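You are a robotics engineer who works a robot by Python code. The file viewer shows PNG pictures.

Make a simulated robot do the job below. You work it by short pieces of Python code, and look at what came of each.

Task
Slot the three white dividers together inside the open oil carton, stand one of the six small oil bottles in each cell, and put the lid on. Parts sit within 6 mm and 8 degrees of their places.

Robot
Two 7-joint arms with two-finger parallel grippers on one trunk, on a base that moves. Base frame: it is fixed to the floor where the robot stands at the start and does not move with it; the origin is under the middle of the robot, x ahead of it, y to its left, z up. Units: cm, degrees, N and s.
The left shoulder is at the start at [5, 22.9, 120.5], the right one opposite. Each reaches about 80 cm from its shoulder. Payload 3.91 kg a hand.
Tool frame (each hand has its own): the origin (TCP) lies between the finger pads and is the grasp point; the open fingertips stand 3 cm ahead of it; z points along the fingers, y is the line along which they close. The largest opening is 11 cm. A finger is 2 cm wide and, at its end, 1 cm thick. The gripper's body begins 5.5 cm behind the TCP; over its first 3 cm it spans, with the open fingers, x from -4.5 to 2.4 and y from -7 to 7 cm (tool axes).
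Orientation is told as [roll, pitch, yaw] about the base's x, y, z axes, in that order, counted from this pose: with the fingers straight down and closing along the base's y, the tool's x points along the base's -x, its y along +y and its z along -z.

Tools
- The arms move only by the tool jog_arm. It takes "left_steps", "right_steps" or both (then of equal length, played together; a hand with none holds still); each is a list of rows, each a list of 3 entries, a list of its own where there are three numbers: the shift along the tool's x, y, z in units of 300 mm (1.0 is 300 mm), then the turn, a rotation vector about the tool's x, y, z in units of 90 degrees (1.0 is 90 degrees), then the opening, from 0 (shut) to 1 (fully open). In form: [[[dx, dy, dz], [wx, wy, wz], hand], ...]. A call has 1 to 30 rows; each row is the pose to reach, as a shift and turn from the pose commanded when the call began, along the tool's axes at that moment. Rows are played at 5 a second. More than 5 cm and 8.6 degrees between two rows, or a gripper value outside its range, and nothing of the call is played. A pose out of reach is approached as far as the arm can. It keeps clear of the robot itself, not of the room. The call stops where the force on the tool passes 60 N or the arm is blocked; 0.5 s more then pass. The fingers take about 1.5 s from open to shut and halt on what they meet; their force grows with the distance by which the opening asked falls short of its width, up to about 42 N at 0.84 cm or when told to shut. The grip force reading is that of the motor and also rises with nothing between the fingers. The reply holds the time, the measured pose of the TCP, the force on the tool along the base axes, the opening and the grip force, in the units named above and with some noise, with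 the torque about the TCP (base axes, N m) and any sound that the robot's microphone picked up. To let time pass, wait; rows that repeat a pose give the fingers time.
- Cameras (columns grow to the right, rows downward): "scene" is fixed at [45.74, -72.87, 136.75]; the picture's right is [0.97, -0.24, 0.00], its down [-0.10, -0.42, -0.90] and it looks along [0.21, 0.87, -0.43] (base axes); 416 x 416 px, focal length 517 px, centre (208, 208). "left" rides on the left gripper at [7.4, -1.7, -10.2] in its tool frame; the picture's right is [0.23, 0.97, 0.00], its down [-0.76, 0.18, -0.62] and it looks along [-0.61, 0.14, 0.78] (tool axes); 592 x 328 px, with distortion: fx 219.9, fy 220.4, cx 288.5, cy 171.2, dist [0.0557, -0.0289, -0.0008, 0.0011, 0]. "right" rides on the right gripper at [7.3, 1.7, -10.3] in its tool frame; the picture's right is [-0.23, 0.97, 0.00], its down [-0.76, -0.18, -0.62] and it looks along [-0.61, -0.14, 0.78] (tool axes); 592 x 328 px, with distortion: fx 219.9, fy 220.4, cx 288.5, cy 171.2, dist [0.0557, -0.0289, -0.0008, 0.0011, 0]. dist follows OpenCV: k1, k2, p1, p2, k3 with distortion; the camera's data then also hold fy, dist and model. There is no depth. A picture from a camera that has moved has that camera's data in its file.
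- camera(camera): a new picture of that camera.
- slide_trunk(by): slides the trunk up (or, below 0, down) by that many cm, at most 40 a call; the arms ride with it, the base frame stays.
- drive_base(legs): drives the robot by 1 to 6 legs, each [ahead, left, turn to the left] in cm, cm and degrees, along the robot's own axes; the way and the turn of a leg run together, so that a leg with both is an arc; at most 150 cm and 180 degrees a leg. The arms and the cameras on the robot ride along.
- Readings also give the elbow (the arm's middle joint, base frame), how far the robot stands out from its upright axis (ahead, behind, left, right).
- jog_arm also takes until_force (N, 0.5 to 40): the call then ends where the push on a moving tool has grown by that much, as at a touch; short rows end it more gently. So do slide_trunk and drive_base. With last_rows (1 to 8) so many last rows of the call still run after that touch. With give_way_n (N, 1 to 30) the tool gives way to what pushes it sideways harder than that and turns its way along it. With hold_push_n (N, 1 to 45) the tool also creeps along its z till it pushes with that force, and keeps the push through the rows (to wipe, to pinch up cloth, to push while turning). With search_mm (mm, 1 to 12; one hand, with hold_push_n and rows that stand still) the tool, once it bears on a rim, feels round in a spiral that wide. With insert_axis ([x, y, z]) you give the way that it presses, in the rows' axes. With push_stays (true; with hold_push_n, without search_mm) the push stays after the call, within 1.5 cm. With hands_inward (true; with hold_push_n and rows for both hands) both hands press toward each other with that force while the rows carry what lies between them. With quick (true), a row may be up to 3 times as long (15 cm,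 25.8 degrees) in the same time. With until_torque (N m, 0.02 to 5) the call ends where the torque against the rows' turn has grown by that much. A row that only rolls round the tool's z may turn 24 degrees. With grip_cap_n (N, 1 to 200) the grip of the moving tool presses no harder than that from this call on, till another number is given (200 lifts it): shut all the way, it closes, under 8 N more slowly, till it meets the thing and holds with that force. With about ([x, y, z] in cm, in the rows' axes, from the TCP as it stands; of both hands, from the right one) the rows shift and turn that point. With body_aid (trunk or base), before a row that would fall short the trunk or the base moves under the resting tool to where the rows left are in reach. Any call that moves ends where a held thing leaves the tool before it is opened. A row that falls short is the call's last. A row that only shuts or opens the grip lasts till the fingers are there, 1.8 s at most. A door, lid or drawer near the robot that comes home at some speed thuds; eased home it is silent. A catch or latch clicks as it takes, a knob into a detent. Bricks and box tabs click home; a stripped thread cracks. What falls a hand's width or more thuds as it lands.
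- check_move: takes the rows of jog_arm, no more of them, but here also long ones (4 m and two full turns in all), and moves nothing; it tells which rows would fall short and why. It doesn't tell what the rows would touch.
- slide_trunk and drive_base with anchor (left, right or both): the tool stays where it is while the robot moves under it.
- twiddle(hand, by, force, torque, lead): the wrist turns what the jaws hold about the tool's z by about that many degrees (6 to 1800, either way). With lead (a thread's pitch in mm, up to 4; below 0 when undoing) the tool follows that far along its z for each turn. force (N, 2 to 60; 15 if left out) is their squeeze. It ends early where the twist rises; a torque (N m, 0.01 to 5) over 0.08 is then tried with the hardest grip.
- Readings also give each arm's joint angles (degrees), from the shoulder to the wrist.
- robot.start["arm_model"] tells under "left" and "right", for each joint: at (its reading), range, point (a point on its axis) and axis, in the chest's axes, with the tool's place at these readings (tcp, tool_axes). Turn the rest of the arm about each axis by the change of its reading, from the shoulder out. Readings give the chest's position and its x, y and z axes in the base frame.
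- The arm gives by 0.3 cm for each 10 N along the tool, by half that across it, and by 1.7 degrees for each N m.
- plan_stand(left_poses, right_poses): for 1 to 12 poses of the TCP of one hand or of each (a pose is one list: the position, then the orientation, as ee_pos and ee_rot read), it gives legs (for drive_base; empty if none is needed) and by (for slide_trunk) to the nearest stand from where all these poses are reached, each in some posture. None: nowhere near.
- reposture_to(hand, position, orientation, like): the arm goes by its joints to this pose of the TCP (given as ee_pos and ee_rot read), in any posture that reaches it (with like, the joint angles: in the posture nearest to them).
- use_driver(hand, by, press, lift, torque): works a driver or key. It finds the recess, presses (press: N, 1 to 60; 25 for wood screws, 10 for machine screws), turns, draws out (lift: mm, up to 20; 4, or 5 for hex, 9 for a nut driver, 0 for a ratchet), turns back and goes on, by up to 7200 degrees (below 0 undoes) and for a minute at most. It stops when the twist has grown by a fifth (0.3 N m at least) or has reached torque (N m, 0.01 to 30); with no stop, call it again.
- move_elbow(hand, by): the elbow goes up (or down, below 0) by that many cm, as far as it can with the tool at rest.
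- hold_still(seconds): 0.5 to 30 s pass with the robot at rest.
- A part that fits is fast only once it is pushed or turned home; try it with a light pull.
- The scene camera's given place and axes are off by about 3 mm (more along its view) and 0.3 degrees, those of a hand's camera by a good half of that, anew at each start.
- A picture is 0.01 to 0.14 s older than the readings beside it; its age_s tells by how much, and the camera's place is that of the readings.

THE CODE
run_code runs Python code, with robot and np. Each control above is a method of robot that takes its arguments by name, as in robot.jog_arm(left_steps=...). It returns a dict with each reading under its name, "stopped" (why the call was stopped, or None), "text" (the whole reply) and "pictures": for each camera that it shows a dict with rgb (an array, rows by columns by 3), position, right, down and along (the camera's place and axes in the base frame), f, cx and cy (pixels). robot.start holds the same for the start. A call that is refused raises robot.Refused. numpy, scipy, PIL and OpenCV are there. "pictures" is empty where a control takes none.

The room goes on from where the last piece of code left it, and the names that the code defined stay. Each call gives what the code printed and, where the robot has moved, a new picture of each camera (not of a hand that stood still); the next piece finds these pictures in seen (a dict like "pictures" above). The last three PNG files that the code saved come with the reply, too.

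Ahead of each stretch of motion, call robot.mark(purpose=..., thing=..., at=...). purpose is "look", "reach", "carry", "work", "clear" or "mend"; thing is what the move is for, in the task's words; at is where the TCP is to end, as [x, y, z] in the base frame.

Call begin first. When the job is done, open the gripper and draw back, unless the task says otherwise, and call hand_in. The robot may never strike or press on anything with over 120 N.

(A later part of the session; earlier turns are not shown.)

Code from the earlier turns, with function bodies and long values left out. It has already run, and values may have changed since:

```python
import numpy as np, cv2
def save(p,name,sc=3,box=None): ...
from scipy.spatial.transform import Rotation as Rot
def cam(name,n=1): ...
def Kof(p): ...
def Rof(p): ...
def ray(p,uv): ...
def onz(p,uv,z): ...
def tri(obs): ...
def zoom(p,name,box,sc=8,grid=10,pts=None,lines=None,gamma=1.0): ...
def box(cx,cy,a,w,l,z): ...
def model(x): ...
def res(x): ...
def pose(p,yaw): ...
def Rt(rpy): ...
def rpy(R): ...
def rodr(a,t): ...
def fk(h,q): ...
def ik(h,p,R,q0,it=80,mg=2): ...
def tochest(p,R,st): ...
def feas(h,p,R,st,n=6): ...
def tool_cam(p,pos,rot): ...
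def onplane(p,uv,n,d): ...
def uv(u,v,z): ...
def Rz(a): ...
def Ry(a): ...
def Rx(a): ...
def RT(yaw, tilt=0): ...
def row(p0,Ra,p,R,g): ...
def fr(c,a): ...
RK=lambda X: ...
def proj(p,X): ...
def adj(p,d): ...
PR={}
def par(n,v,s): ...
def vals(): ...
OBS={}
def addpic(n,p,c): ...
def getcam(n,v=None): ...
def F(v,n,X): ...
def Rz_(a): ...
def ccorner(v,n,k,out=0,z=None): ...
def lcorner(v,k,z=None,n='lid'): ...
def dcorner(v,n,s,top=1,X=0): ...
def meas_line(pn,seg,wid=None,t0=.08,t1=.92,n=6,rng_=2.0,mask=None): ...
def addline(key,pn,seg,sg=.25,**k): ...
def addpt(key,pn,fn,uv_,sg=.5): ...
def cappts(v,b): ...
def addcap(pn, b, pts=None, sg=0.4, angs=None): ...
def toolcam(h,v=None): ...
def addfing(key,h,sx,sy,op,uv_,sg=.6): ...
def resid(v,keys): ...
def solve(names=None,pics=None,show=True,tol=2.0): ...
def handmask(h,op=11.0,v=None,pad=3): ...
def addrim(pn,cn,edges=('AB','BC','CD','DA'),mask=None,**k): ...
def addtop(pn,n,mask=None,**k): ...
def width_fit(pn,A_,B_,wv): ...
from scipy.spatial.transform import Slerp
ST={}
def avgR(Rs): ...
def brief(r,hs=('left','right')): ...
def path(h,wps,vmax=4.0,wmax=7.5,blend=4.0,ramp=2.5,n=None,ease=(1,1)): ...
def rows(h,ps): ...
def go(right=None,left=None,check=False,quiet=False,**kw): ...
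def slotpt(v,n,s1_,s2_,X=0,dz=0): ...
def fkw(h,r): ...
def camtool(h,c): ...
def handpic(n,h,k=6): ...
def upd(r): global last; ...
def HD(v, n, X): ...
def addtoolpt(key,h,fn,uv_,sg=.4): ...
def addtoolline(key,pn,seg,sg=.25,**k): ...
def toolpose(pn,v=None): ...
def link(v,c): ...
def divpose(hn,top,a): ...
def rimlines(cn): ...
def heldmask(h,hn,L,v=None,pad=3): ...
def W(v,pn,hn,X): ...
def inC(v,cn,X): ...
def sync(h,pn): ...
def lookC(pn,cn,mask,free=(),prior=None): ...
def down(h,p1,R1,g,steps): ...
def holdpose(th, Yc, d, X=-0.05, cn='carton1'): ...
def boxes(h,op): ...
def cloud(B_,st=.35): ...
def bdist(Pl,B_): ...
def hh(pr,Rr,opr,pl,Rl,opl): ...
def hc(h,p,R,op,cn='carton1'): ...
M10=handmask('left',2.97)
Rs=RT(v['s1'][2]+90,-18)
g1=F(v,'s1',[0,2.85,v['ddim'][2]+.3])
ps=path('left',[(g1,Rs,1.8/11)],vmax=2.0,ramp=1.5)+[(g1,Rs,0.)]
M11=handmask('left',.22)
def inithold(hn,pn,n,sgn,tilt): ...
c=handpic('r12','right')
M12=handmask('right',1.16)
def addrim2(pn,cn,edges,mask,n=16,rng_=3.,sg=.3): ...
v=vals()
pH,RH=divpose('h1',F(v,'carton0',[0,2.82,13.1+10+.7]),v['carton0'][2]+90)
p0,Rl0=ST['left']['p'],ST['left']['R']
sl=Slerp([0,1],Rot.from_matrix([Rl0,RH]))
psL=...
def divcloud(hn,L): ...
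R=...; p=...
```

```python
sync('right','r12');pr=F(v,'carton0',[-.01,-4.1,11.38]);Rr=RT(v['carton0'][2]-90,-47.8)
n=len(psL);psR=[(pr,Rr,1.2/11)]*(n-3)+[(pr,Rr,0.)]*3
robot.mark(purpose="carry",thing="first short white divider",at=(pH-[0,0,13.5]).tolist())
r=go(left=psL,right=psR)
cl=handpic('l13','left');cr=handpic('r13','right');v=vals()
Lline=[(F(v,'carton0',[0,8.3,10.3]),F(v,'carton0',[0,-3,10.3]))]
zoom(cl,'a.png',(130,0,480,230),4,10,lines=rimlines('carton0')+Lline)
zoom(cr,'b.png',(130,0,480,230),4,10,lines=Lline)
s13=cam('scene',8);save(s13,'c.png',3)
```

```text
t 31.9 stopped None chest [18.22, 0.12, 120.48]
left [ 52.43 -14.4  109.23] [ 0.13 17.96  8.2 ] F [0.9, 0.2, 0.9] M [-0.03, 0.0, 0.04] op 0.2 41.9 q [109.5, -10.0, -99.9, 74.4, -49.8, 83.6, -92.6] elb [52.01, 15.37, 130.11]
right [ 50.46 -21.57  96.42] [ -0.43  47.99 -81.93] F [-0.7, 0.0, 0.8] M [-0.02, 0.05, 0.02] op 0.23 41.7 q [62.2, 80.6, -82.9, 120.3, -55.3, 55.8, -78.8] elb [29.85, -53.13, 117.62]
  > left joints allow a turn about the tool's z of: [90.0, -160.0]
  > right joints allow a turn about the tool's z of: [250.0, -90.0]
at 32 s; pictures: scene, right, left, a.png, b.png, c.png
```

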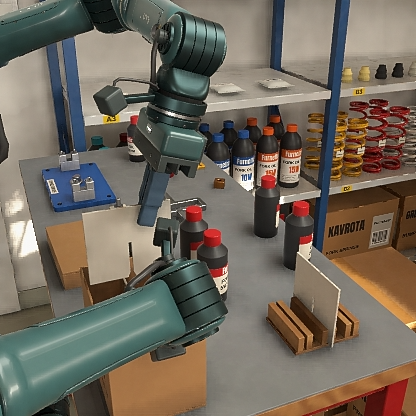

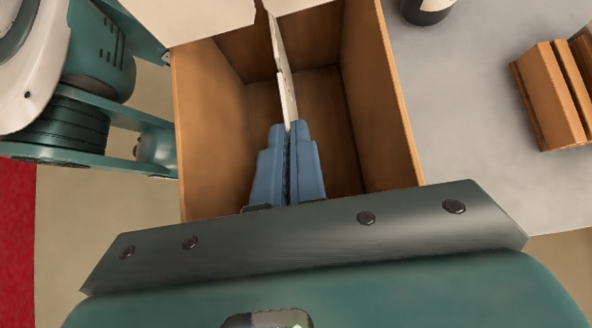

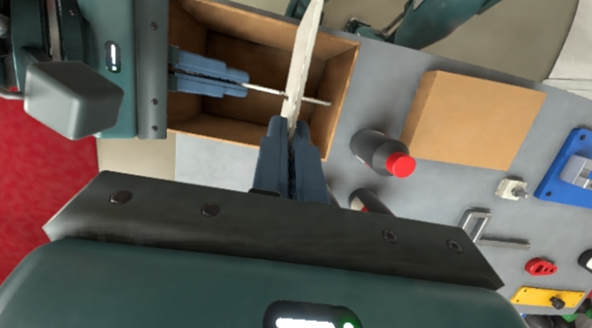

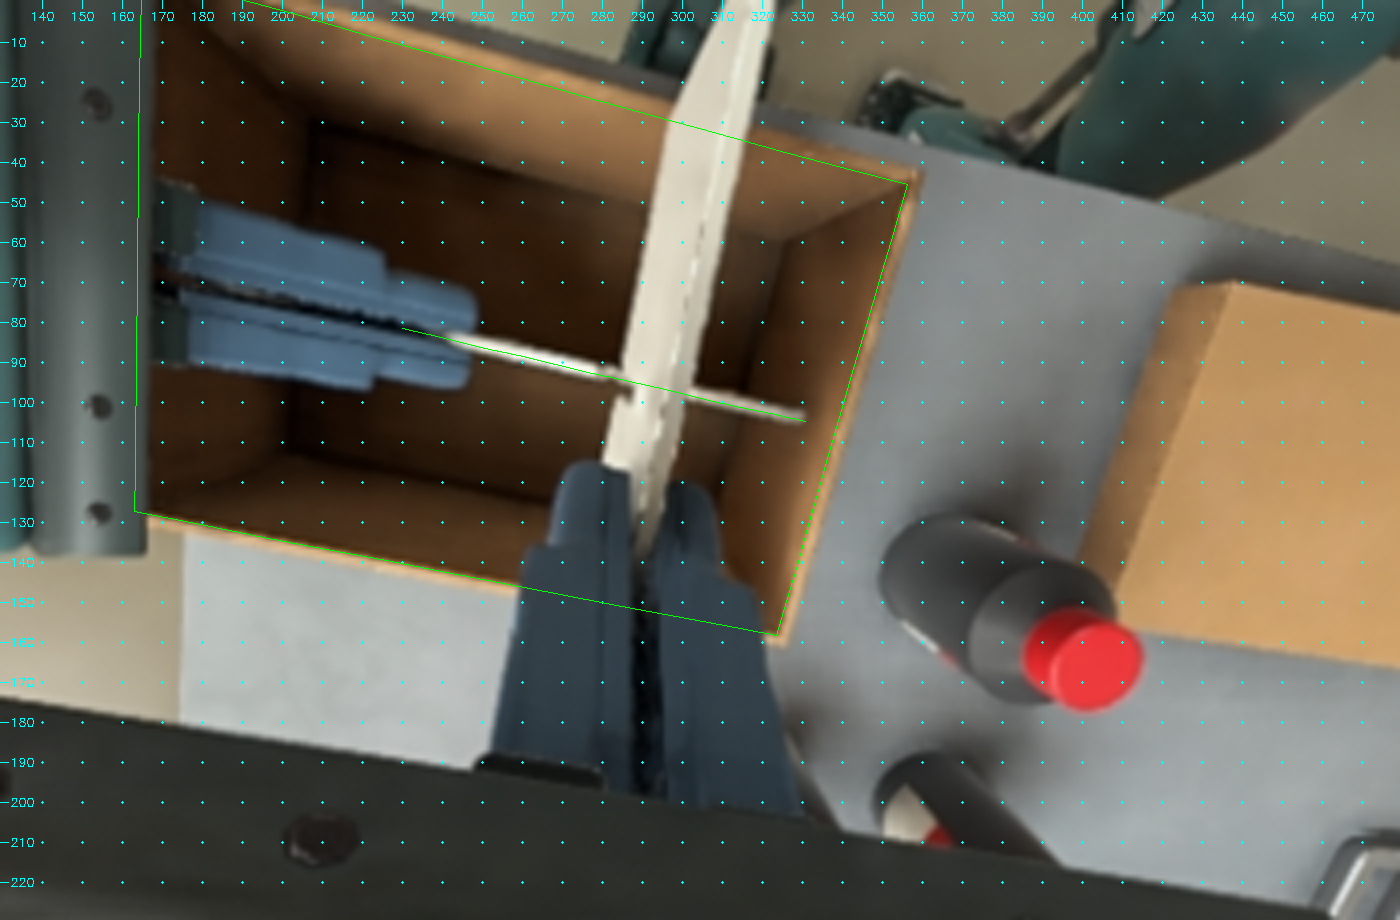

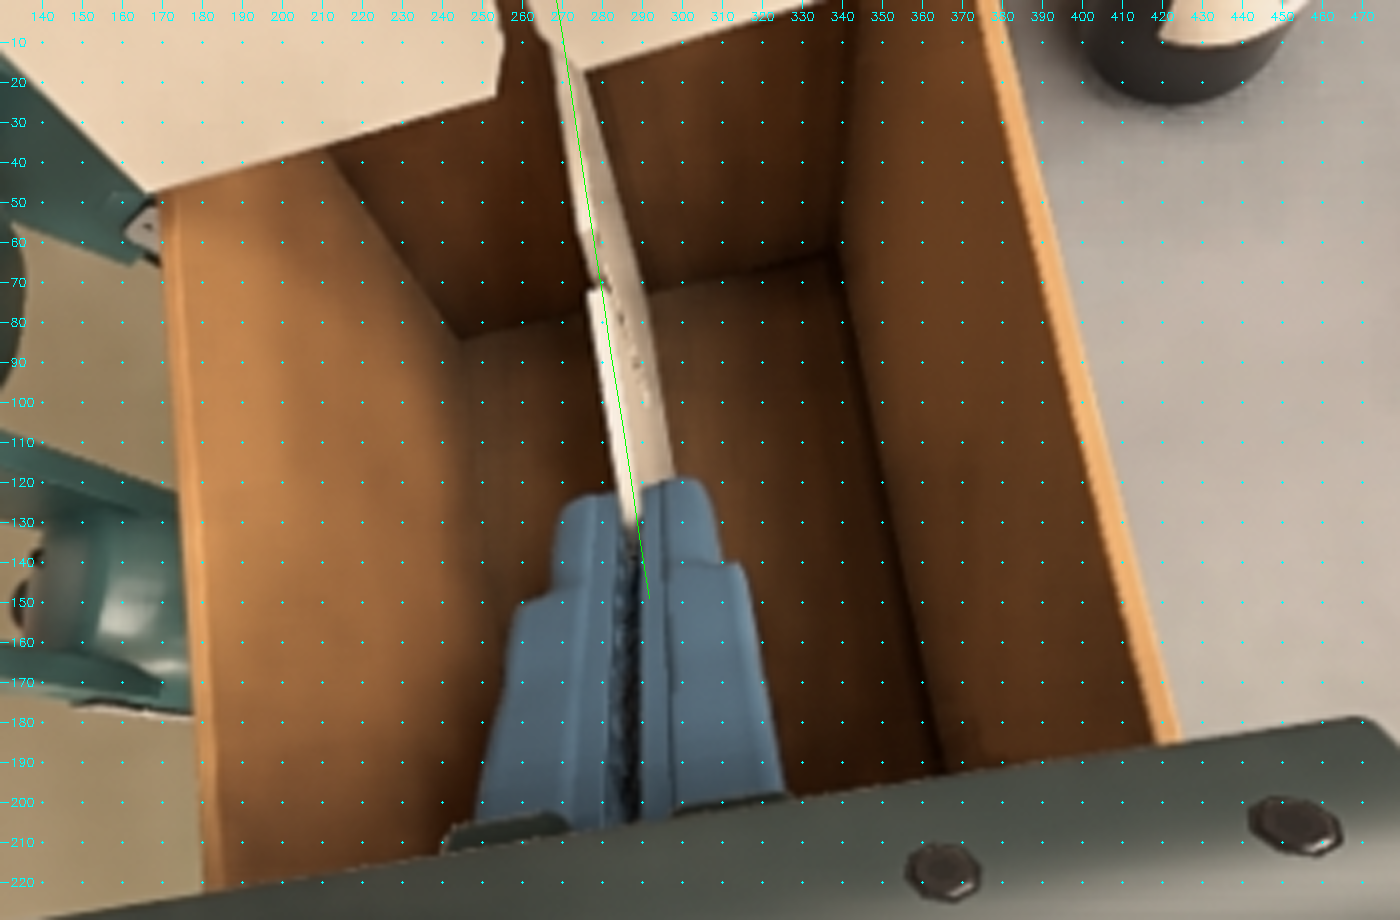

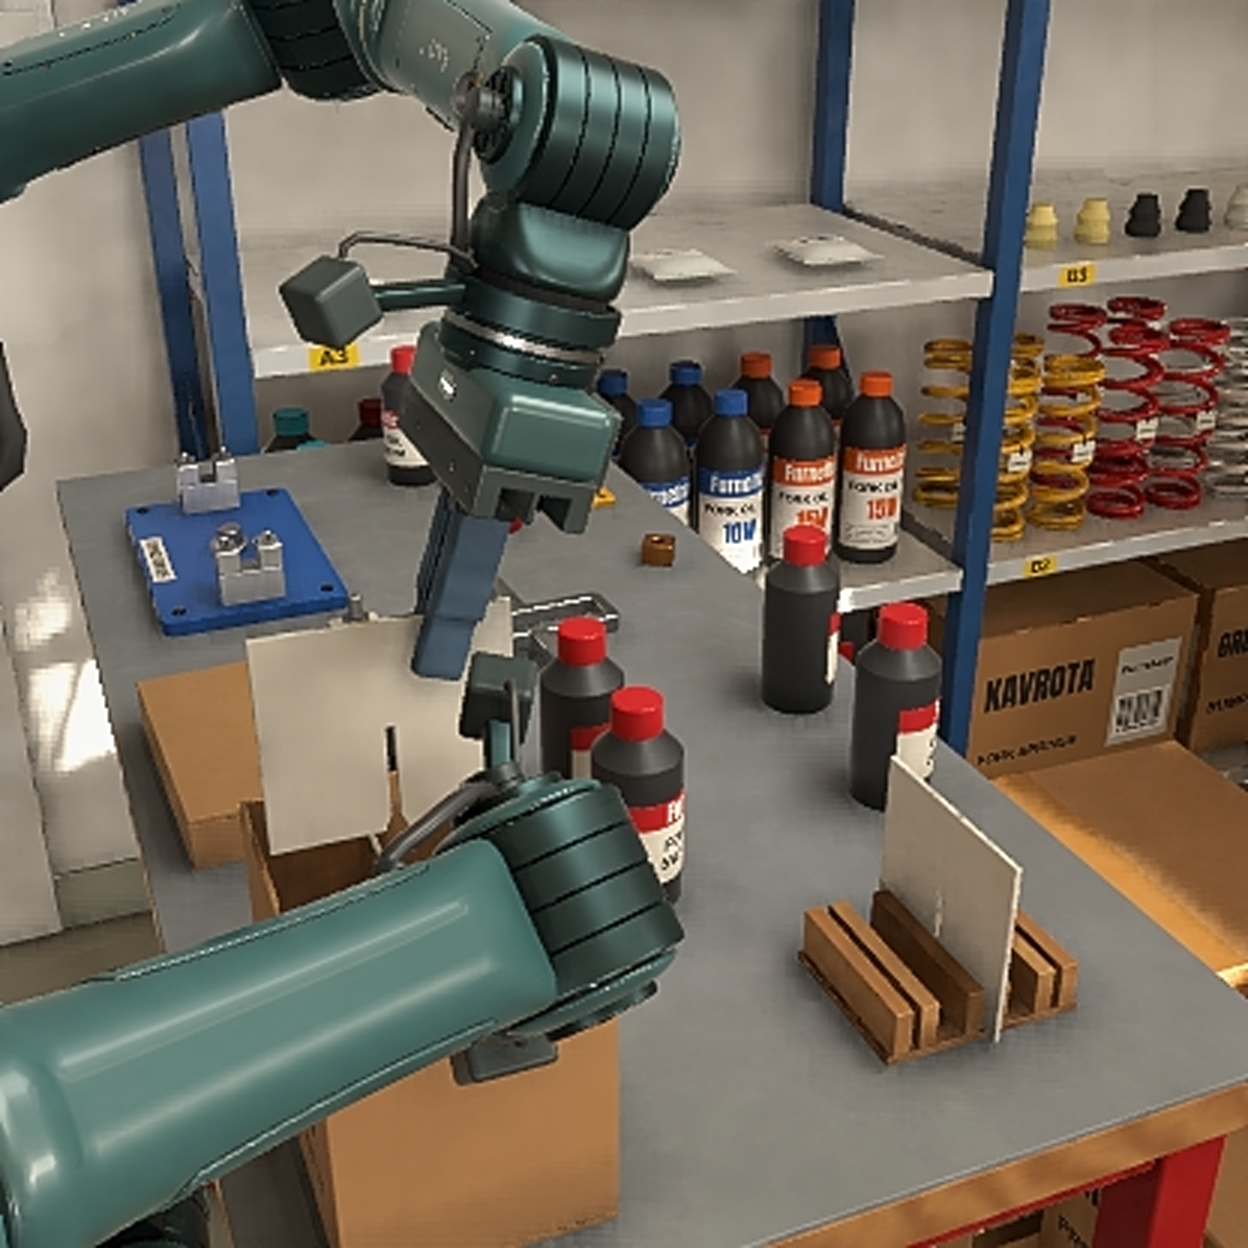

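```python
addpic('s13',s13,'scene');v=vals()
SP=[[-.15,5.46,10],[-.15,.5,10],[-.15,-.5,10],[-.15,5.46,0],[-.15,-5.46,0],[-.15,0,5],[-.15,.2,9.2],[-.15,-.2,9.2]]
zoom(getcam('r13'),'a.png',(130,0,330,90),7,5,pts=W(v,'l13','h1',SP))
zoom(getcam('s13'),'b.png',(72,190,182,295),10,5,pts=W(v,'l13','h1',SP))
zoom(getcam('l13'),'c.png',(265,10,365,120),10,5,pts=W(v,'l13','h1',SP),gamma=1.3)
```

```text
at 32 s; pictures: a.png, b.png, c.png
```

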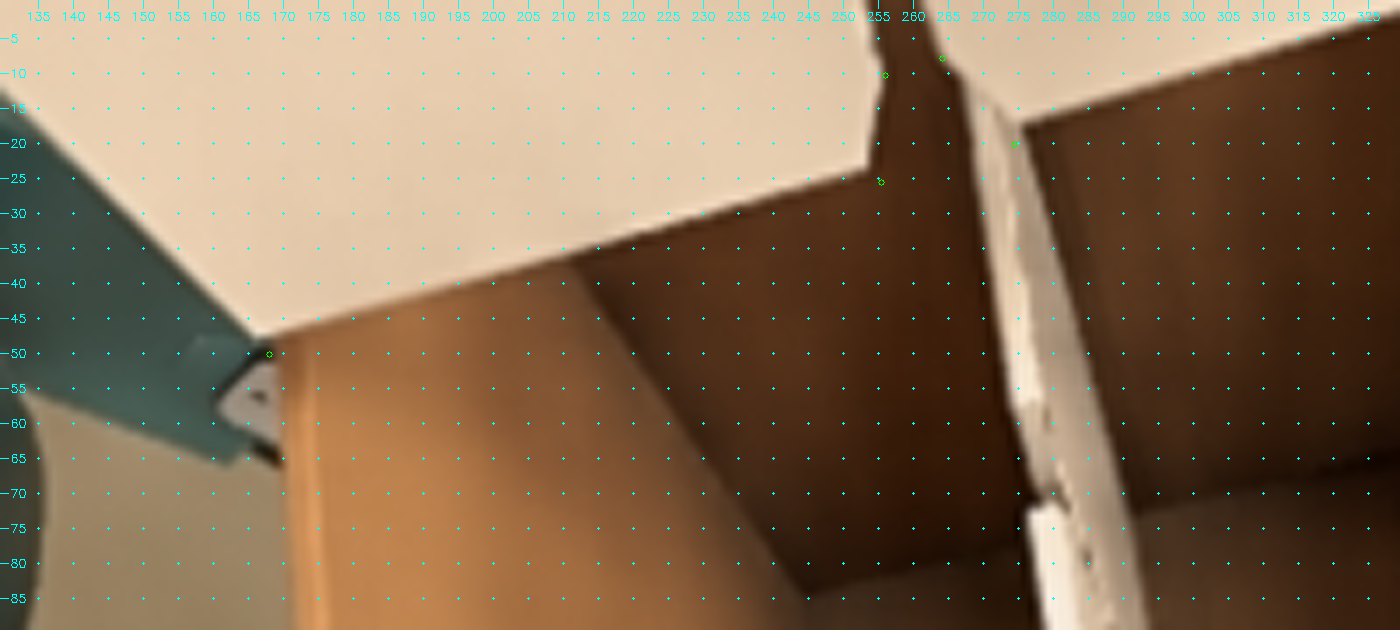

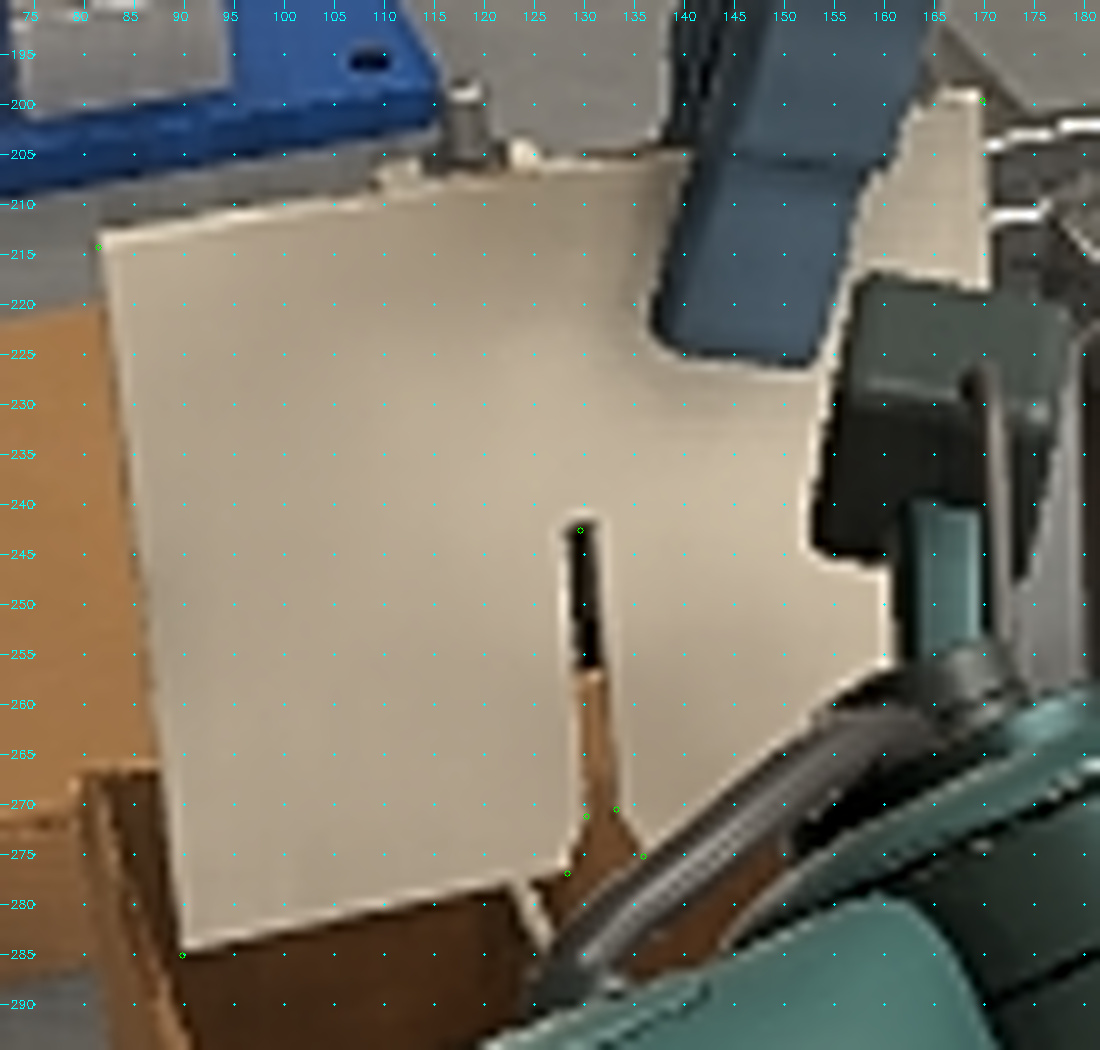

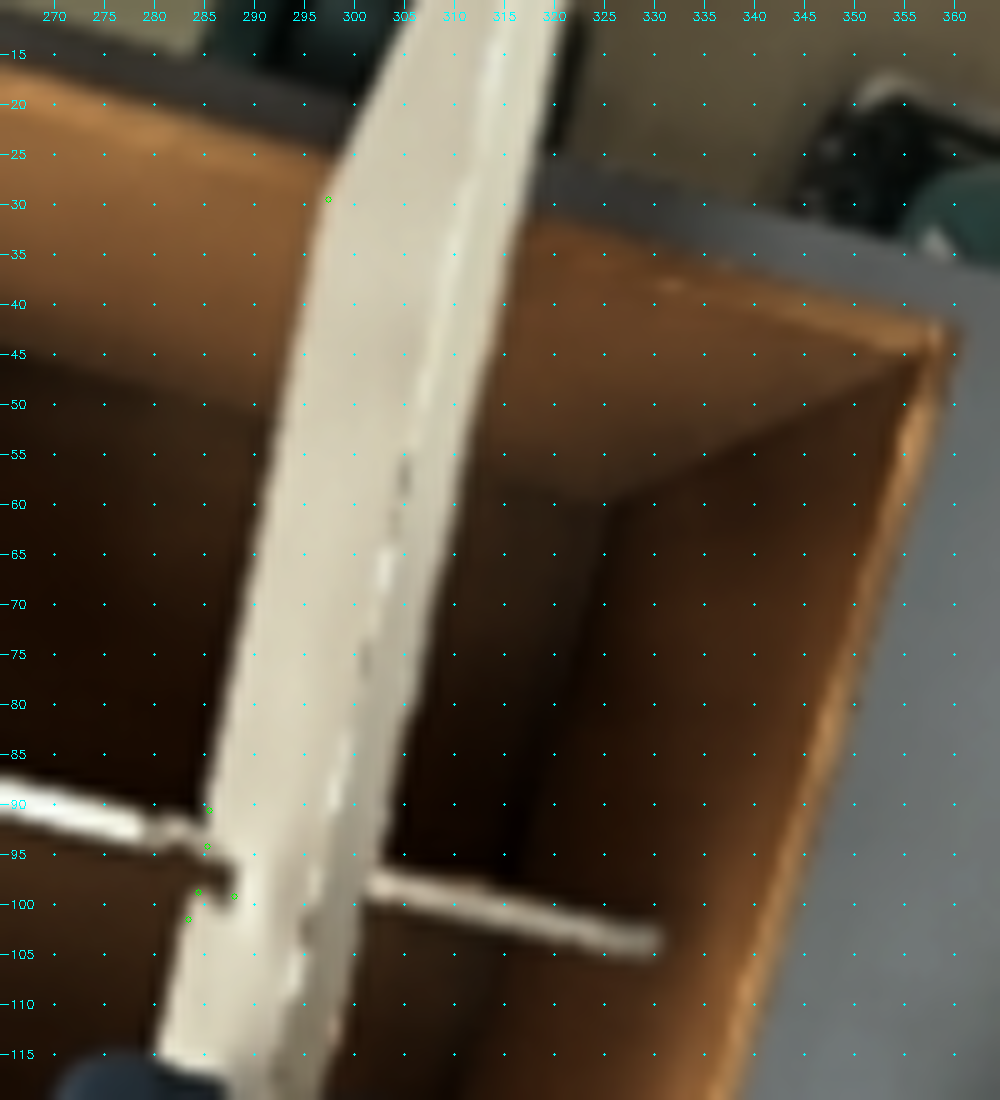

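```python
par('carton2',PR['carton0'][0],[.1,.1,.2]);par('Lc',[0,0,0,0],[.2,.1,.5,1.])
def LC(v,X,cn='carton2',ln='Lc'):
    q=v[ln];X=np.asarray(X,float);return F(v,cn,X@(Rz_(q[2])@Ry(q[3])).T+[q[0],q[1],.3])
M13=handmask('left',.22)|heldmask('left','h1',10.9);M13[:,:170]=True
addrim2('l13','carton2',('BC','CD','DA'),M13,n=12,rng_=2)
MR13=handmask('right',.22);MR13[:52,:330]=True
addrim2('r13','carton2',('BC','DA'),MR13,rng_=2.5)
wX=Rz_(8.2)[:,0]*.3
print(addline('Lt1','l13',lambda v:(LC(v,[0,-1,10]),LC(v,[0,2.2,10])),wid=wX,n=4),addline('Lt2','l13',lambda v:(LC(v,[0,5,10]),LC(v,[0,8.2,10])),wid=wX,n=4))
addpt('Le','l13',lambda v:LC(v,[0,v['ddim'][1]/2,10]),(330.6,104),.5);addpt('Lm','l13',lambda v:LC(v,[0,v['ddim'][4]-v['mouth'][0],10]),(278.7,92.5),.5)
print(addline('Lt','r13',lambda v:(LC(v,[-.15,-1.3,10]),LC(v,[-.15,2.2,10])),n=4,rng_=3),addline('Lt2','r13',lambda v:(LC(v,[-.15,3.5,10]),LC(v,[-.15,8,10])),n=4,rng_=3),addline('Lb','r13',lambda v:(LC(v,[.15,2.2,0]),LC(v,[.15,8,0])),n=4,rng_=3))
addpt('Lm','r13',lambda v:LC(v,[0,v['ddim'][4]-v['mouth'][0],10]),(278.3,72),.5)
def hl(key,pn,src,hn,a,b,**k): print(key,addline(key,pn,lambda v:(W(v,src,hn,a(v)),W(v,src,hn,b(v))),**k))
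hs=lambda v:v['ddim'][0]/2;hh_=lambda v:v['ddim'][3]
hl('sb1','r13','l13','h1',lambda v:[-.15,4,hh_(v)],lambda v:[-.15,.7,hh_(v)],rng_=3,n=4)
hl('sb2','r13','l13','h1',lambda v:[-.15,-.8,hh_(v)],lambda v:[-.15,-3,hh_(v)],rng_=3,n=3)
hl('sv','r13','l13','h1',lambda v:[-.15,hs(v),9.8],lambda v:[-.15,hs(v),7.8],rng_=3,n=4)
addpt('sm','r13',lambda v:(W(v,'l13','h1',[-.15,0,hh_(v)])),(264.5,20.6),.5)
hl('sb','s13','l13','h1',lambda v:[-.15,5.3,hh_(v)],lambda v:[-.15,1.5,hh_(v)],n=4)
hl('sv1','s13','l13','h1',lambda v:[-.15,hs(v),.2],lambda v:[-.15,hs(v),9.8],n=8)
addpt('sslot','s13',lambda v:W(v,'l13','h1',[0,0,6]),(130.2,248.4),[.3,3])
print(addtoolline('h1e2','l13',lambda v:(HD(v,'h1',[.15,5,0]),HD(v,'h1',[.15,0,0]))))
print(addtoolline('h1b','l13',lambda v:(HD(v,'h1',[-.15,5.3,hh_(v)]),HD(v,'h1',[-.15,.8,hh_(v)]))))
print(addtoolline('h1v','l13',lambda v:(HD(v,'h1',[-.15,hs(v),9.5]),HD(v,'h1',[-.15,hs(v),4.5])),n=3))
addcap('l13','b1')
solve(show=['m_left','m_right','carton0','carton2','Lc','h1','n_l13','n_r13','ddim','b1'])
v=vals()
def rep(pn,hn,cn='carton2',ln='Lc'):
    v=vals();print('held',inC(v,cn,W(v,pn,hn,[[0,hs(v),10],[0,0,10],[0,-hs(v),10],[0,0,5],[0,0,0]])).round(2).tolist())
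    print('slot',inC(v,cn,LC(v,[[0,s_*v['ddim'][4],z] for s_ in(1,-1) for z in(10,5,0)],cn,ln)).round(2).tolist())
rep('l13','h1')
```

```text
l13 BC [ 0.08  0.03 -0.02  0.03 -0.02]
l13 CD [0.18 0.05 0.13 0.08 0.05 0.2  0.25 0.28 0.4  0.35 0.3 ]
l13 DA [0.28 0.25 0.13 0.23 0.18]
r13 BC [ 0.4   0.1   0.03  0.    0.03 -0.02 -0.12 -0.17 -0.17]
r13 DA [0.48 0.55 0.6  1.1  1.1  1.18]
[-0.57 -0.55 -0.7  -0.65] [-0.75 -0.72 -0.62 -0.57]
[-1.3  -1.3  -1.32 -1.42] [-1.2  -1.17 -1.12] [-1.17 -1.17 -1.17]
sb1 [-2.3  -2.2  -2.22 -2.27]
sb2 [-2.22 -2.25 -2.2 ]
sv [0.63 0.7  0.8  0.78]
sb [-0.17 -0.15 -0.17 -0.12]
sv1 [-0.62 -0.67 -0.6  -0.72 -0.62 -0.35 -0.15 -0.05]
[-0.05 -0.1   0.05 -0.07 -0.27]
[0.6  0.63 0.6  0.58 0.6  0.6 ]
[-0.47 -0.57 -0.57]
m_left [ 0.27  0.44  0.23  0.03 -0.06 -0.24] +- [0.02 0.04 0.06 0.08 0.06 0.06]
m_right [-0.07  0.02 -0.06  0.07  0.1   0.1 ] +- [0.02 0.03 0.05 0.05 0.05 0.05]
carton0 [ 49.94 -17.62   8.22] +- [0.02 0.02 0.06]
ddim [10.94 16.59 10.42  9.96  2.81] +- [0.02 0.04 0.03 0.03 0.02]
b1 [52.29  1.19] +- [0.03 0.03]
h1 [  2.6   -0.02   1.05   0.26 -17.8   -0.16] +- [0.03 0.02 0.06 0.07 0.11 0.1 ]
n_l13 [-0.    0.01 -0.   -0.02  0.   -0.01] +- [0.03 0.03 0.03 0.06 0.06 0.06]
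n_r13 [ 0.02  0.02  0.01 -0.03 -0.02  0.01] +- [0.03 0.03 0.02 0.06 0.06 0.06]
carton2 [ 49.95 -17.61   8.2 ] +- [0.02 0.03 0.09]
Lc [-0.11 -0.08 -0.02  0.26] +- [0.02 0.04 0.12 0.13]
cost 116.1 n 716 bad [(('r3', 'm11'), [-1.0, -3.6])]
held [[-5.38, 2.77, 13.92], [0.09, 2.79, 13.9], [5.56, 2.8, 13.89], [0.1, 2.8, 18.9], [0.12, 2.81, 23.9]]
slot [[-0.06, 2.73, 10.3], [-0.08, 2.73, 5.3], [-0.1, 2.73, 0.3], [-0.06, -2.9, 10.3], [-0.08, -2.9, 5.3], [-0.11, -2.9, 0.3]]
at 32 s; pictures: none, as the robot has not moved
```

```python
sync('left','l13');sync('right','r13');v=vals();A2=v['carton2'][2]
def camcube(h,s=1.5,back=1.5):
    c=toolcam(h);return c['position']+np.array([[x,y,z-back] for x in(-s,s) for y in(-s,s) for z in(-s,s)])@c['R']
def camcloud(h,s=1.5,back=1.5):
    c=toolcam(h);return c['position']+(cloud([((-s,s),(-s,s),(-s-back,s-back))],.25))@c['R']
pr,Rr=ST['right']['p'],ST['right']['R']
for zb in(13,11,9,7,5,3,1.5,.3):
    p,R=divpose('h1',F(v,'carton2',[0,2.75,zb+10]),A2+90)
    Br=[b for i,b in enumerate(boxes('right',.3)) if i not in(4,5)]
    print(zb,'cam %.2f'%bdist((camcloud('right')@Rr.T+pr-p)@R,boxes('left',.3)),'rest %.2f'%bdist((cloud(Br)@Rr.T+pr-p)@R,boxes('left',.3)),'rim %.2f'%hc('left',p,R,.3,'carton2'))
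zoom(getcam('l13'),'c.png',(0,0,200,160),5,10,pts=camcube('right')@Rr.T+pr)
p,R=divpose('h1',F(v,'carton2',[-.01,2.76,13.1+10+.2]),A2+90)
r=go(left=path('left',[(p,R,0)],n=2,ease=(0,0)))
cl=handpic('l14','left');cr=handpic('r14','right')
addrim2('l14','carton2',('BC','CD','DA'),M13,n=12,rng_=2)
MR13[:62,:330]=True
addrim2('r14','carton2',('BC','DA'),MR13,rng_=2.5)
print(addline('Lt','r14',lambda v:(LC(v,[-.15,-1.3,10]),LC(v,[-.15,2.2,10])),n=4,rng_=3))
solve(['n_l14','n_r14'],pics=['l14','r14'],show=False)
hl('sb1','r14','l14','h1',lambda v:[-.15,4,hh_(v)],lambda v:[-.15,.7,hh_(v)],rng_=3,n=4)
hl('sb2','r14','l14','h1',lambda v:[-.15,-.8,hh_(v)],lambda v:[-.15,-3,hh_(v)],rng_=3,n=3)
hl('sv','r14','l14','h1',lambda v:[-.15,hs(v),9.8],lambda v:[-.15,hs(v),7.3],rng_=3,n=4)
hl('sv2','r14','l14','h1',lambda v:[-.15,-hs(v),9.8],lambda v:[-.15,-hs(v),9],rng_=3,n=2)
solve(['n_l14','n_r14'],pics=['l14','r14'],show=['n_l14','n_r14'])
rep('l14','h1');v=vals()
zoom(getcam('r14'),'a.png',(130,0,400,90),5,10,pts=W(v,'l14','h1',SP+[[-.15,-5.46,10]]))
```

```text
13 cam 3.44 rest 8.84 rim 7.47
11 cam 2.67 rest 7.93 rim 5.66
9 cam 2.38 rest 6.51 rim 4.03
7 cam 2.25 rest 5.14 rim 2.90
5 cam 2.28 rest 3.72 rim 2.29
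3 cam 2.37 rest 2.82 rim 1.68
1.5 cam 2.47 rest 2.76 rim 1.22
0.3 cam 2.97 rest 2.39 rim 0.86
t 32.6 stopped None chest [18.22, 0.11, 120.48]
left [ 52.4  -14.47 108.57] [ 0.12 17.97  8.22] F [0.0, -0.2, -0.2] M [0.0, 0.0, 0.0] op 0.2 41.8 q [108.9, -10.2, -100.3, 74.5, -50.2, 83.0, -92.6] elb [52.01, 15.26, 129.85]
  > left joints allow a turn about the tool's z of: [90.0, -150.0]
l14 BC [-0.52 -0.57 -0.5  -0.52 -0.47]
l14 CD [ 0.03 -0.1  -0.02 -0.07 -0.02 -0.05  0.03  0.15  0.15  0.23  0.08  0.8 ]
l14 DA [-0.27 -0.35 -0.22 -0.15]
r14 BC [0.38 0.3  0.33 0.2  0.25 0.28 0.23 0.23]
r14 DA [0.15 0.08 0.1  0.53 0.58 0.63]
[ 0.   -0.02 -0.07 -0.12]
cost 8.1 n 39 bad []
sb1 [-0.9  -0.8  -0.82 -0.85]
sb2 [-0.9 -0.9 -0.9]
sv [0.38 0.2  0.25 0.25]
sv2 []
n_l14 [-0.01  0.03 -0.09  0.01  0.01  0.07] +- [0.02 0.02 0.02 0.06 0.06 0.06]
n_r14 [0.01 0.03 0.02 0.01 0.   0.  ] +- [0.02 0.02 0.01 0.06 0.06 0.05]
cost 9.0 n 50 bad []
held [[-5.42, 2.66, 13.34], [0.05, 2.68, 13.33], [5.52, 2.7, 13.31], [0.06, 2.69, 18.33], [0.07, 2.71, 23.33]]
slot [[-0.06, 2.73, 10.3], [-0.08, 2.73, 5.3], [-0.1, 2.73, 0.3], [-0.06, -2.9, 10.3], [-0.08, -2.9, 5.3], [-0.11, -2.9, 0.3]]
at 33 s; pictures: scene, left, c.png, a.png
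```

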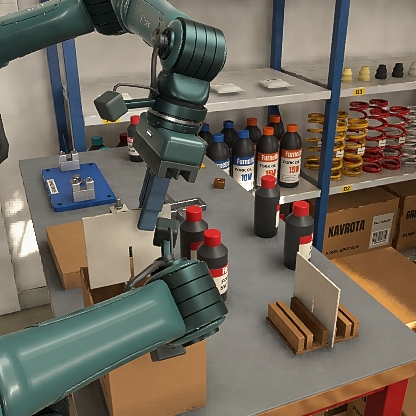

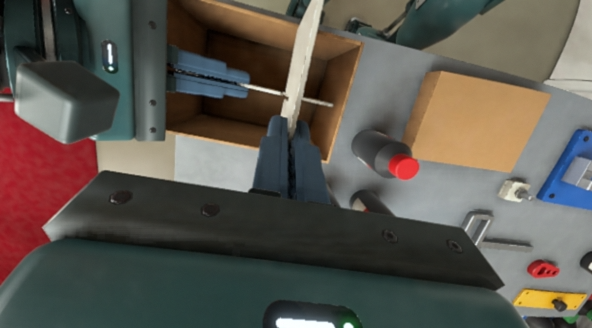

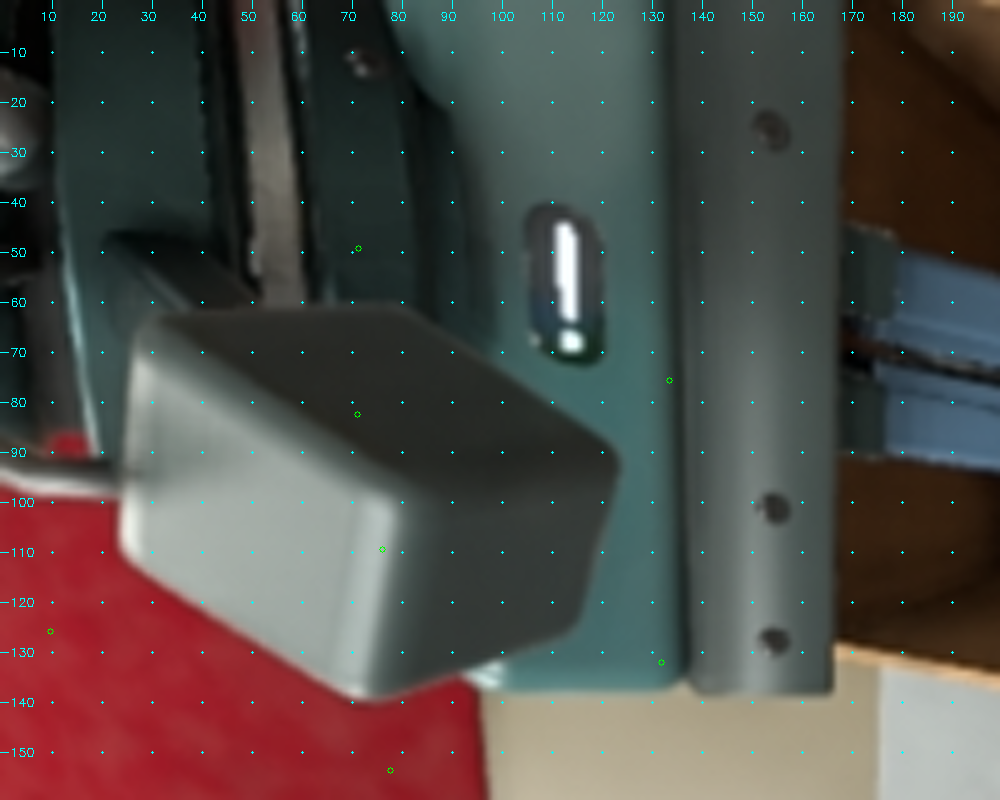

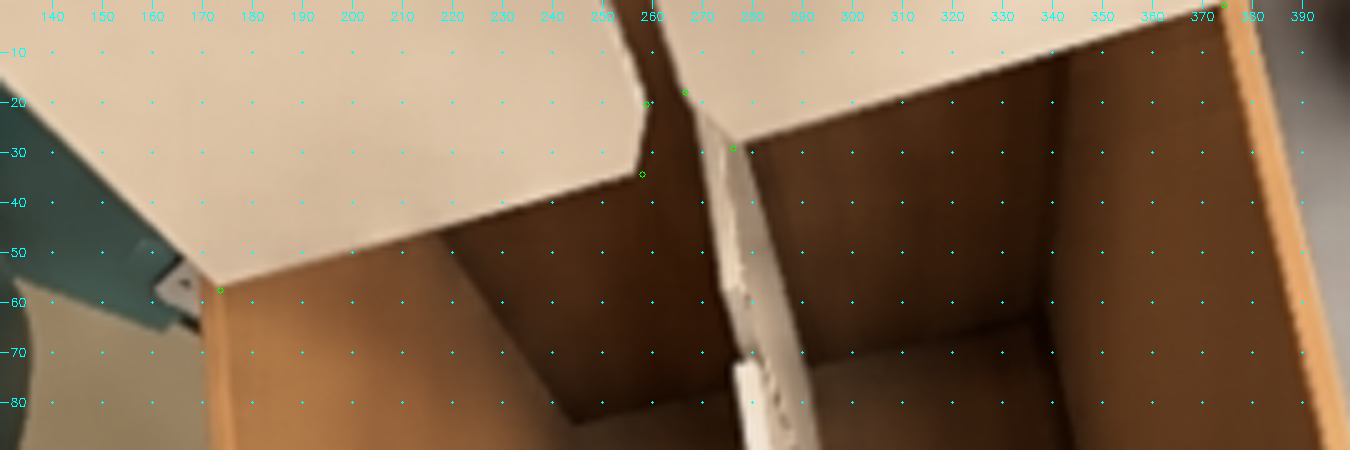

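```python
sync('left','l14');v=vals()
pa,Ra=divpose('h1',F(v,'carton2',[-.03,2.73,13.2+10]),A2+90)
pb,Rb=divpose('h1',F(v,'carton2',[-.05,2.73,.22+10]),A2+90)
steps=np.array([.2,.3]+[.5]*24+[.3,.15,.1]);s_=np.cumsum(steps)/steps.sum()
ps=[(pa,Ra,0)]+[(pa+(pb-pa)*t,Rb,0) for t in s_]
robot.mark(purpose="work",thing="first short white divider (slot it in)",at=pb.tolist())
r=go(left=ps,until_force=4)
print('right F',r['right_ft_force'],r['right_moment'],ST['right']['p'])
cl=handpic('l15','left');cr=handpic('r15','right');rep('l15','h1')
save(cl,'a.png',2.5);save(cr,'b.png',2.5)
```

```text
t 34.0 stopped stopped in row 4 (left hand): the force on the tool changed by as much as was asked; the commanded pose now lies on the row's line, as far along as the tool got chest [18.22, 0.12, 120.48]
left [ 52.19 -14.46 108.34] [-0.06 18.13  8.13] F [0.1, -0.9, 0.9] M [-0.01, 0.12, 0.02] op 0.2 41.8 q [108.6, -10.0, -100.3, 75.2, -50.4, 82.4, -92.2] elb [52.01, 15.64, 129.6]
  > left joints allow a turn about the tool's z of: [90.0, -160.0]
  > stopped in row 4 (left hand): the force on the tool changed by as much as was asked; the commanded pose now lies on the row's line, as far along as the tool got
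right F [0.7, -0.5, -0.7] [-0.01, 0.01, 0.04] [ 50.48 -21.57  96.43]
held [[-5.66, 2.72, 13.05], [-0.19, 2.73, 13.02], [5.28, 2.74, 12.99], [-0.17, 2.76, 18.02], [-0.14, 2.78, 23.02]]
slot [[-0.06, 2.73, 10.3], [-0.08, 2.73, 5.3], [-0.1, 2.73, 0.3], [-0.06, -2.9, 10.3], [-0.08, -2.9, 5.3], [-0.11, -2.9, 0.3]]
at 34 s; pictures: scene, a.png, b.png
```

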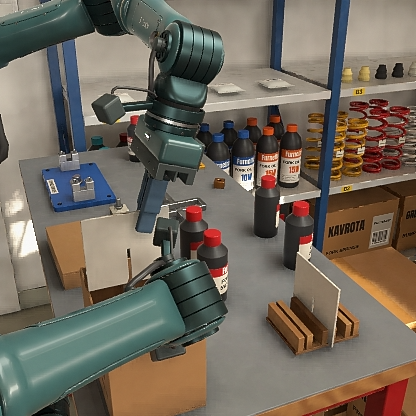

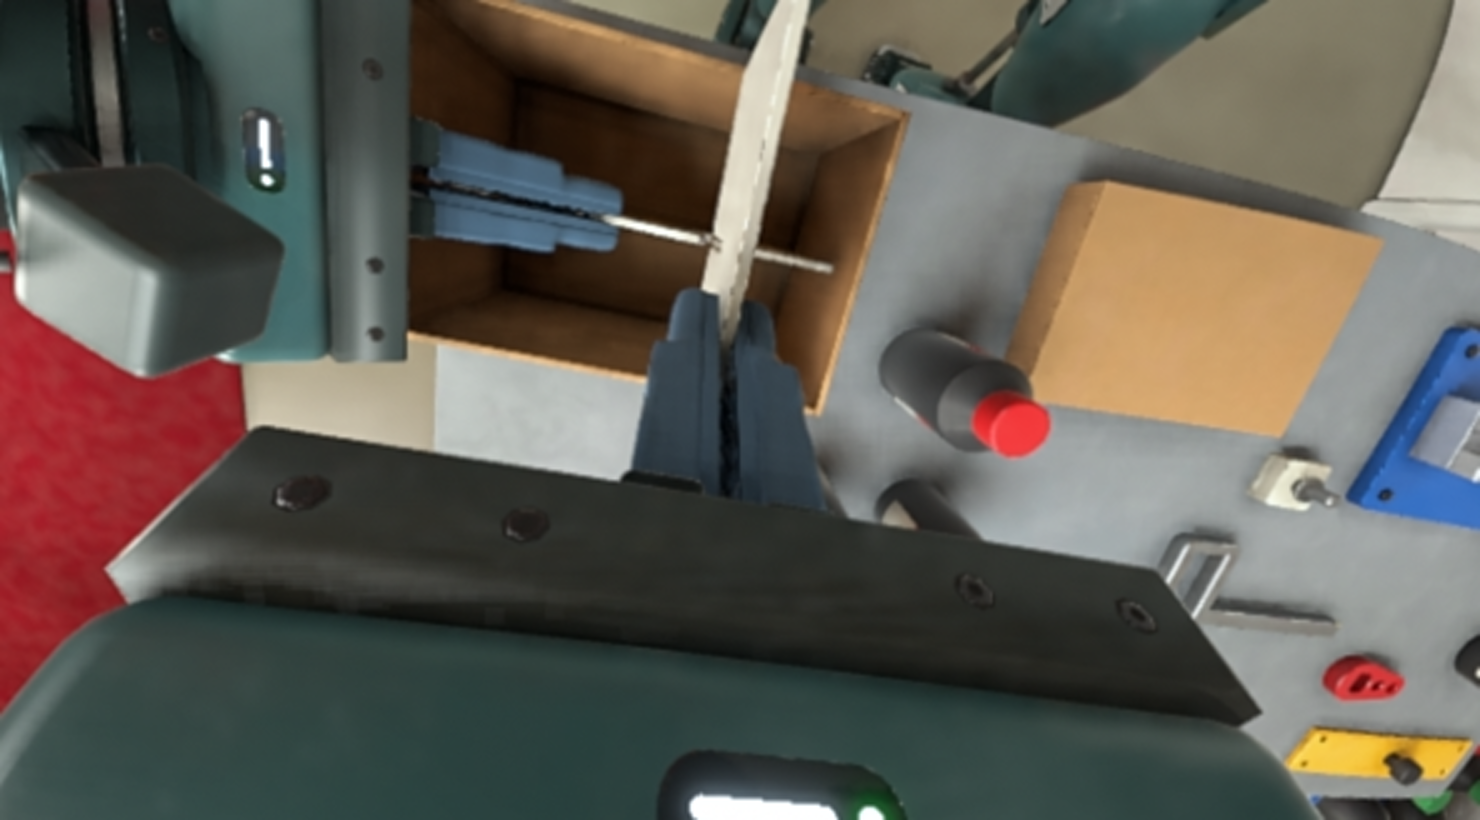

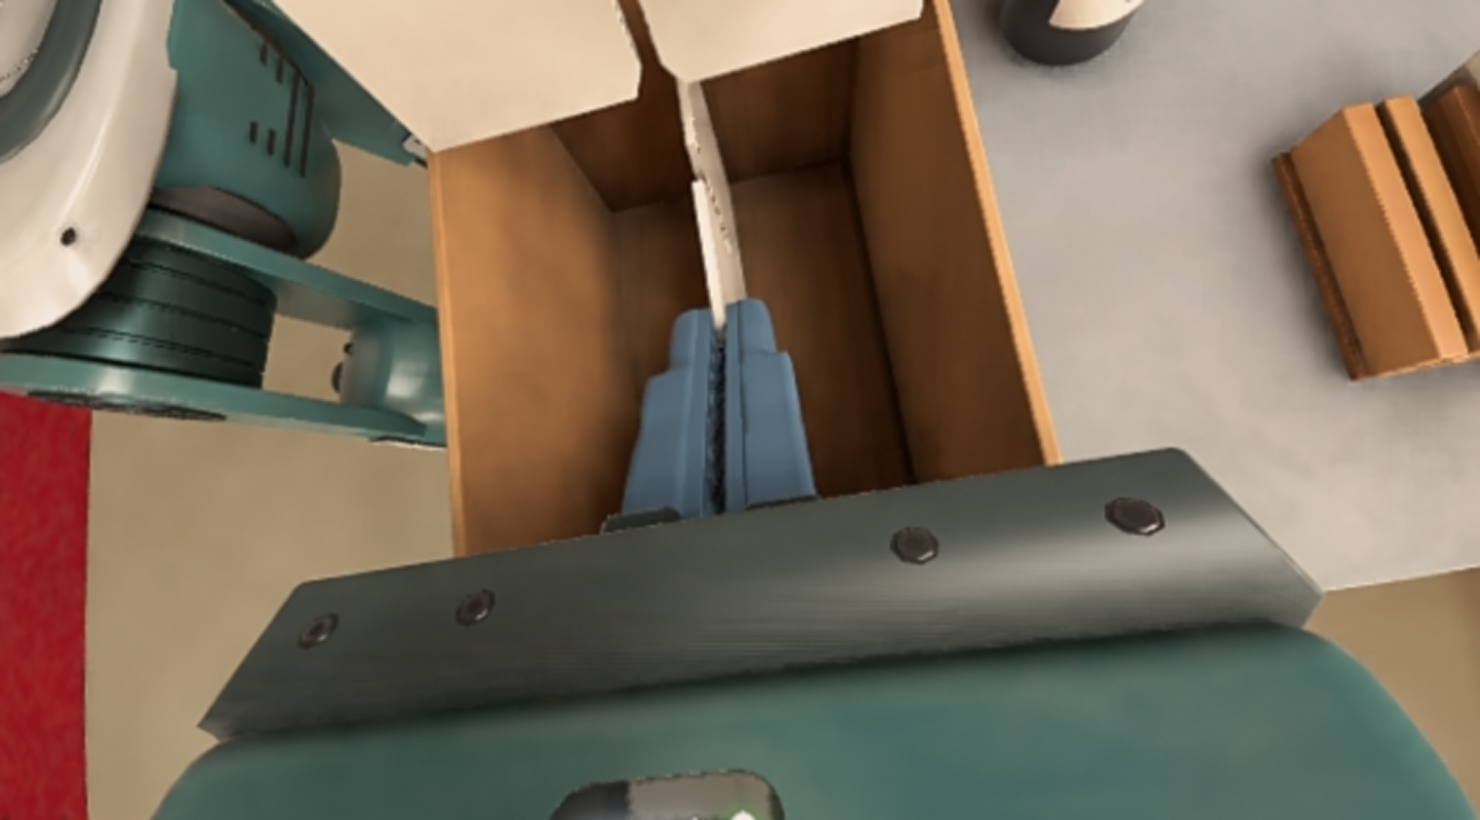

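```python
def refit(hn,ln_,rn,cn='carton2',ymask=70,free=True,zs=(9.8,7.3)):
    addrim2(ln_,cn,('BC','CD','DA'),M13,n=12,rng_=2.5)
    m=handmask('right',.22);m[:ymask,:380]=True
    addrim2(rn,cn,('BC','DA'),m,rng_=2.5)
    addline('Lt',rn,lambda v:(LC(v,[-.15,-1.3,10]),LC(v,[-.15,2.2,10])),n=4,rng_=3)
    solve(['n_'+ln_,'n_'+rn],pics=[ln_,rn],show=False)
    for it in range(2):
        hl('sb1',rn,ln_,hn,lambda v:[-.15,5,hh_(v)],lambda v:[-.15,.7,hh_(v)],rng_=3.5,n=4)
        hl('sb2',rn,ln_,hn,lambda v:[-.15,-.8,hh_(v)],lambda v:[-.15,-5,hh_(v)],rng_=3.5,n=4)
        hl('sv',rn,ln_,hn,lambda v:[-.15,hs(v),zs[0]],lambda v:[-.15,hs(v),zs[1]],rng_=3.5,n=4)
        hl('ss',rn,ln_,hn,lambda v:[-.15,.2,9.1],lambda v:[-.15,.2,7.5],rng_=2.5,n=2)
        print(addtoolline(hn+'b',ln_,lambda v:(HD(v,hn,[-.15,5.3,hh_(v)]),HD(v,hn,[-.15,.8,hh_(v)]))),addtoolline(hn+'v',ln_,lambda v:(HD(v,hn,[-.15,hs(v),9.5]),HD(v,hn,[-.15,hs(v),4.5])),n=3))
        solve(['n_'+ln_,'n_'+rn]+([hn] if free else []),pics=[ln_,rn,None],show=['n_'+ln_,'n_'+rn,hn] if it else False)
par('h1b',PR['h1'][0],[.05,.005,.1,.02,1.5,.02])
refit('h1b','l15','r15');rep('l15','h1b');print(PR['h1'][0]);v=vals()
zoom(getcam('r15'),'a.png',(130,0,400,90),5,10,pts=W(v,'l15','h1b',SP+[[-.15,-5.46,10]]))
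```

```text
l15 BC [-0.37 -0.42 -0.45 -0.4  -0.4 ]
l15 CD [ 0.   -0.12 -0.07 -0.12 -0.07 -0.07  0.03  0.1   0.03  0.15 -0.02]
l15 DA [0.13 0.13 0.28 0.15]
r15 BC [-0.1  -0.25 -0.2  -0.3  -0.25 -0.25 -0.27]
r15 DA [-0.72 -0.57  0.05  0.08  0.2 ]
cost 5.1 n 36 bad []
sb1 [-0.9  -0.82 -0.72 -0.77]
sb2 [-0.92 -0.95 -0.92 -0.95]
sv [0.38 0.2  0.25 0.2 ]
ss [0.05]
[0.   0.03 0.05 0.03 0.05 0.13] [ 0.13 -0.07 -0.12]
cost 18.8 n 140 bad []
sb1 [-0.1  -0.02  0.08  0.05]
sb2 [-0.02 -0.02  0.    0.  ]
sv [ 0.08 -0.02  0.03 -0.05]
ss [-0.05]
[0.   0.03 0.05 0.03 0.08 0.13] [ 0.15 -0.05 -0.1 ]
n_l15 [-0.    0.02 -0.03  0.02  0.01  0.02] +- [0.02 0.02 0.02 0.06 0.06 0.06]
n_r15 [ 0.01  0.02 -0.02 -0.01  0.    0.  ] +- [0.02 0.02 0.01 0.06 0.06 0.06]
h1b [  2.62  -0.02   1.03   0.27 -17.83  -0.16] +- [0.03 0.   0.04 0.02 0.14 0.02]
cost 18.7 n 140 bad []
held [[-5.64, 2.71, 13.11], [-0.17, 2.72, 13.08], [5.3, 2.74, 13.06], [-0.15, 2.75, 18.08], [-0.13, 2.77, 23.08]]
slot [[-0.06, 2.73, 10.3], [-0.08, 2.73, 5.3], [-0.1, 2.73, 0.3], [-0.06, -2.9, 10.3], [-0.08, -2.9, 5.3], [-0.11, -2.9, 0.3]]
[  2.6   -0.02   1.05   0.26 -17.8   -0.16]
at 34 s; pictures: a.png
```

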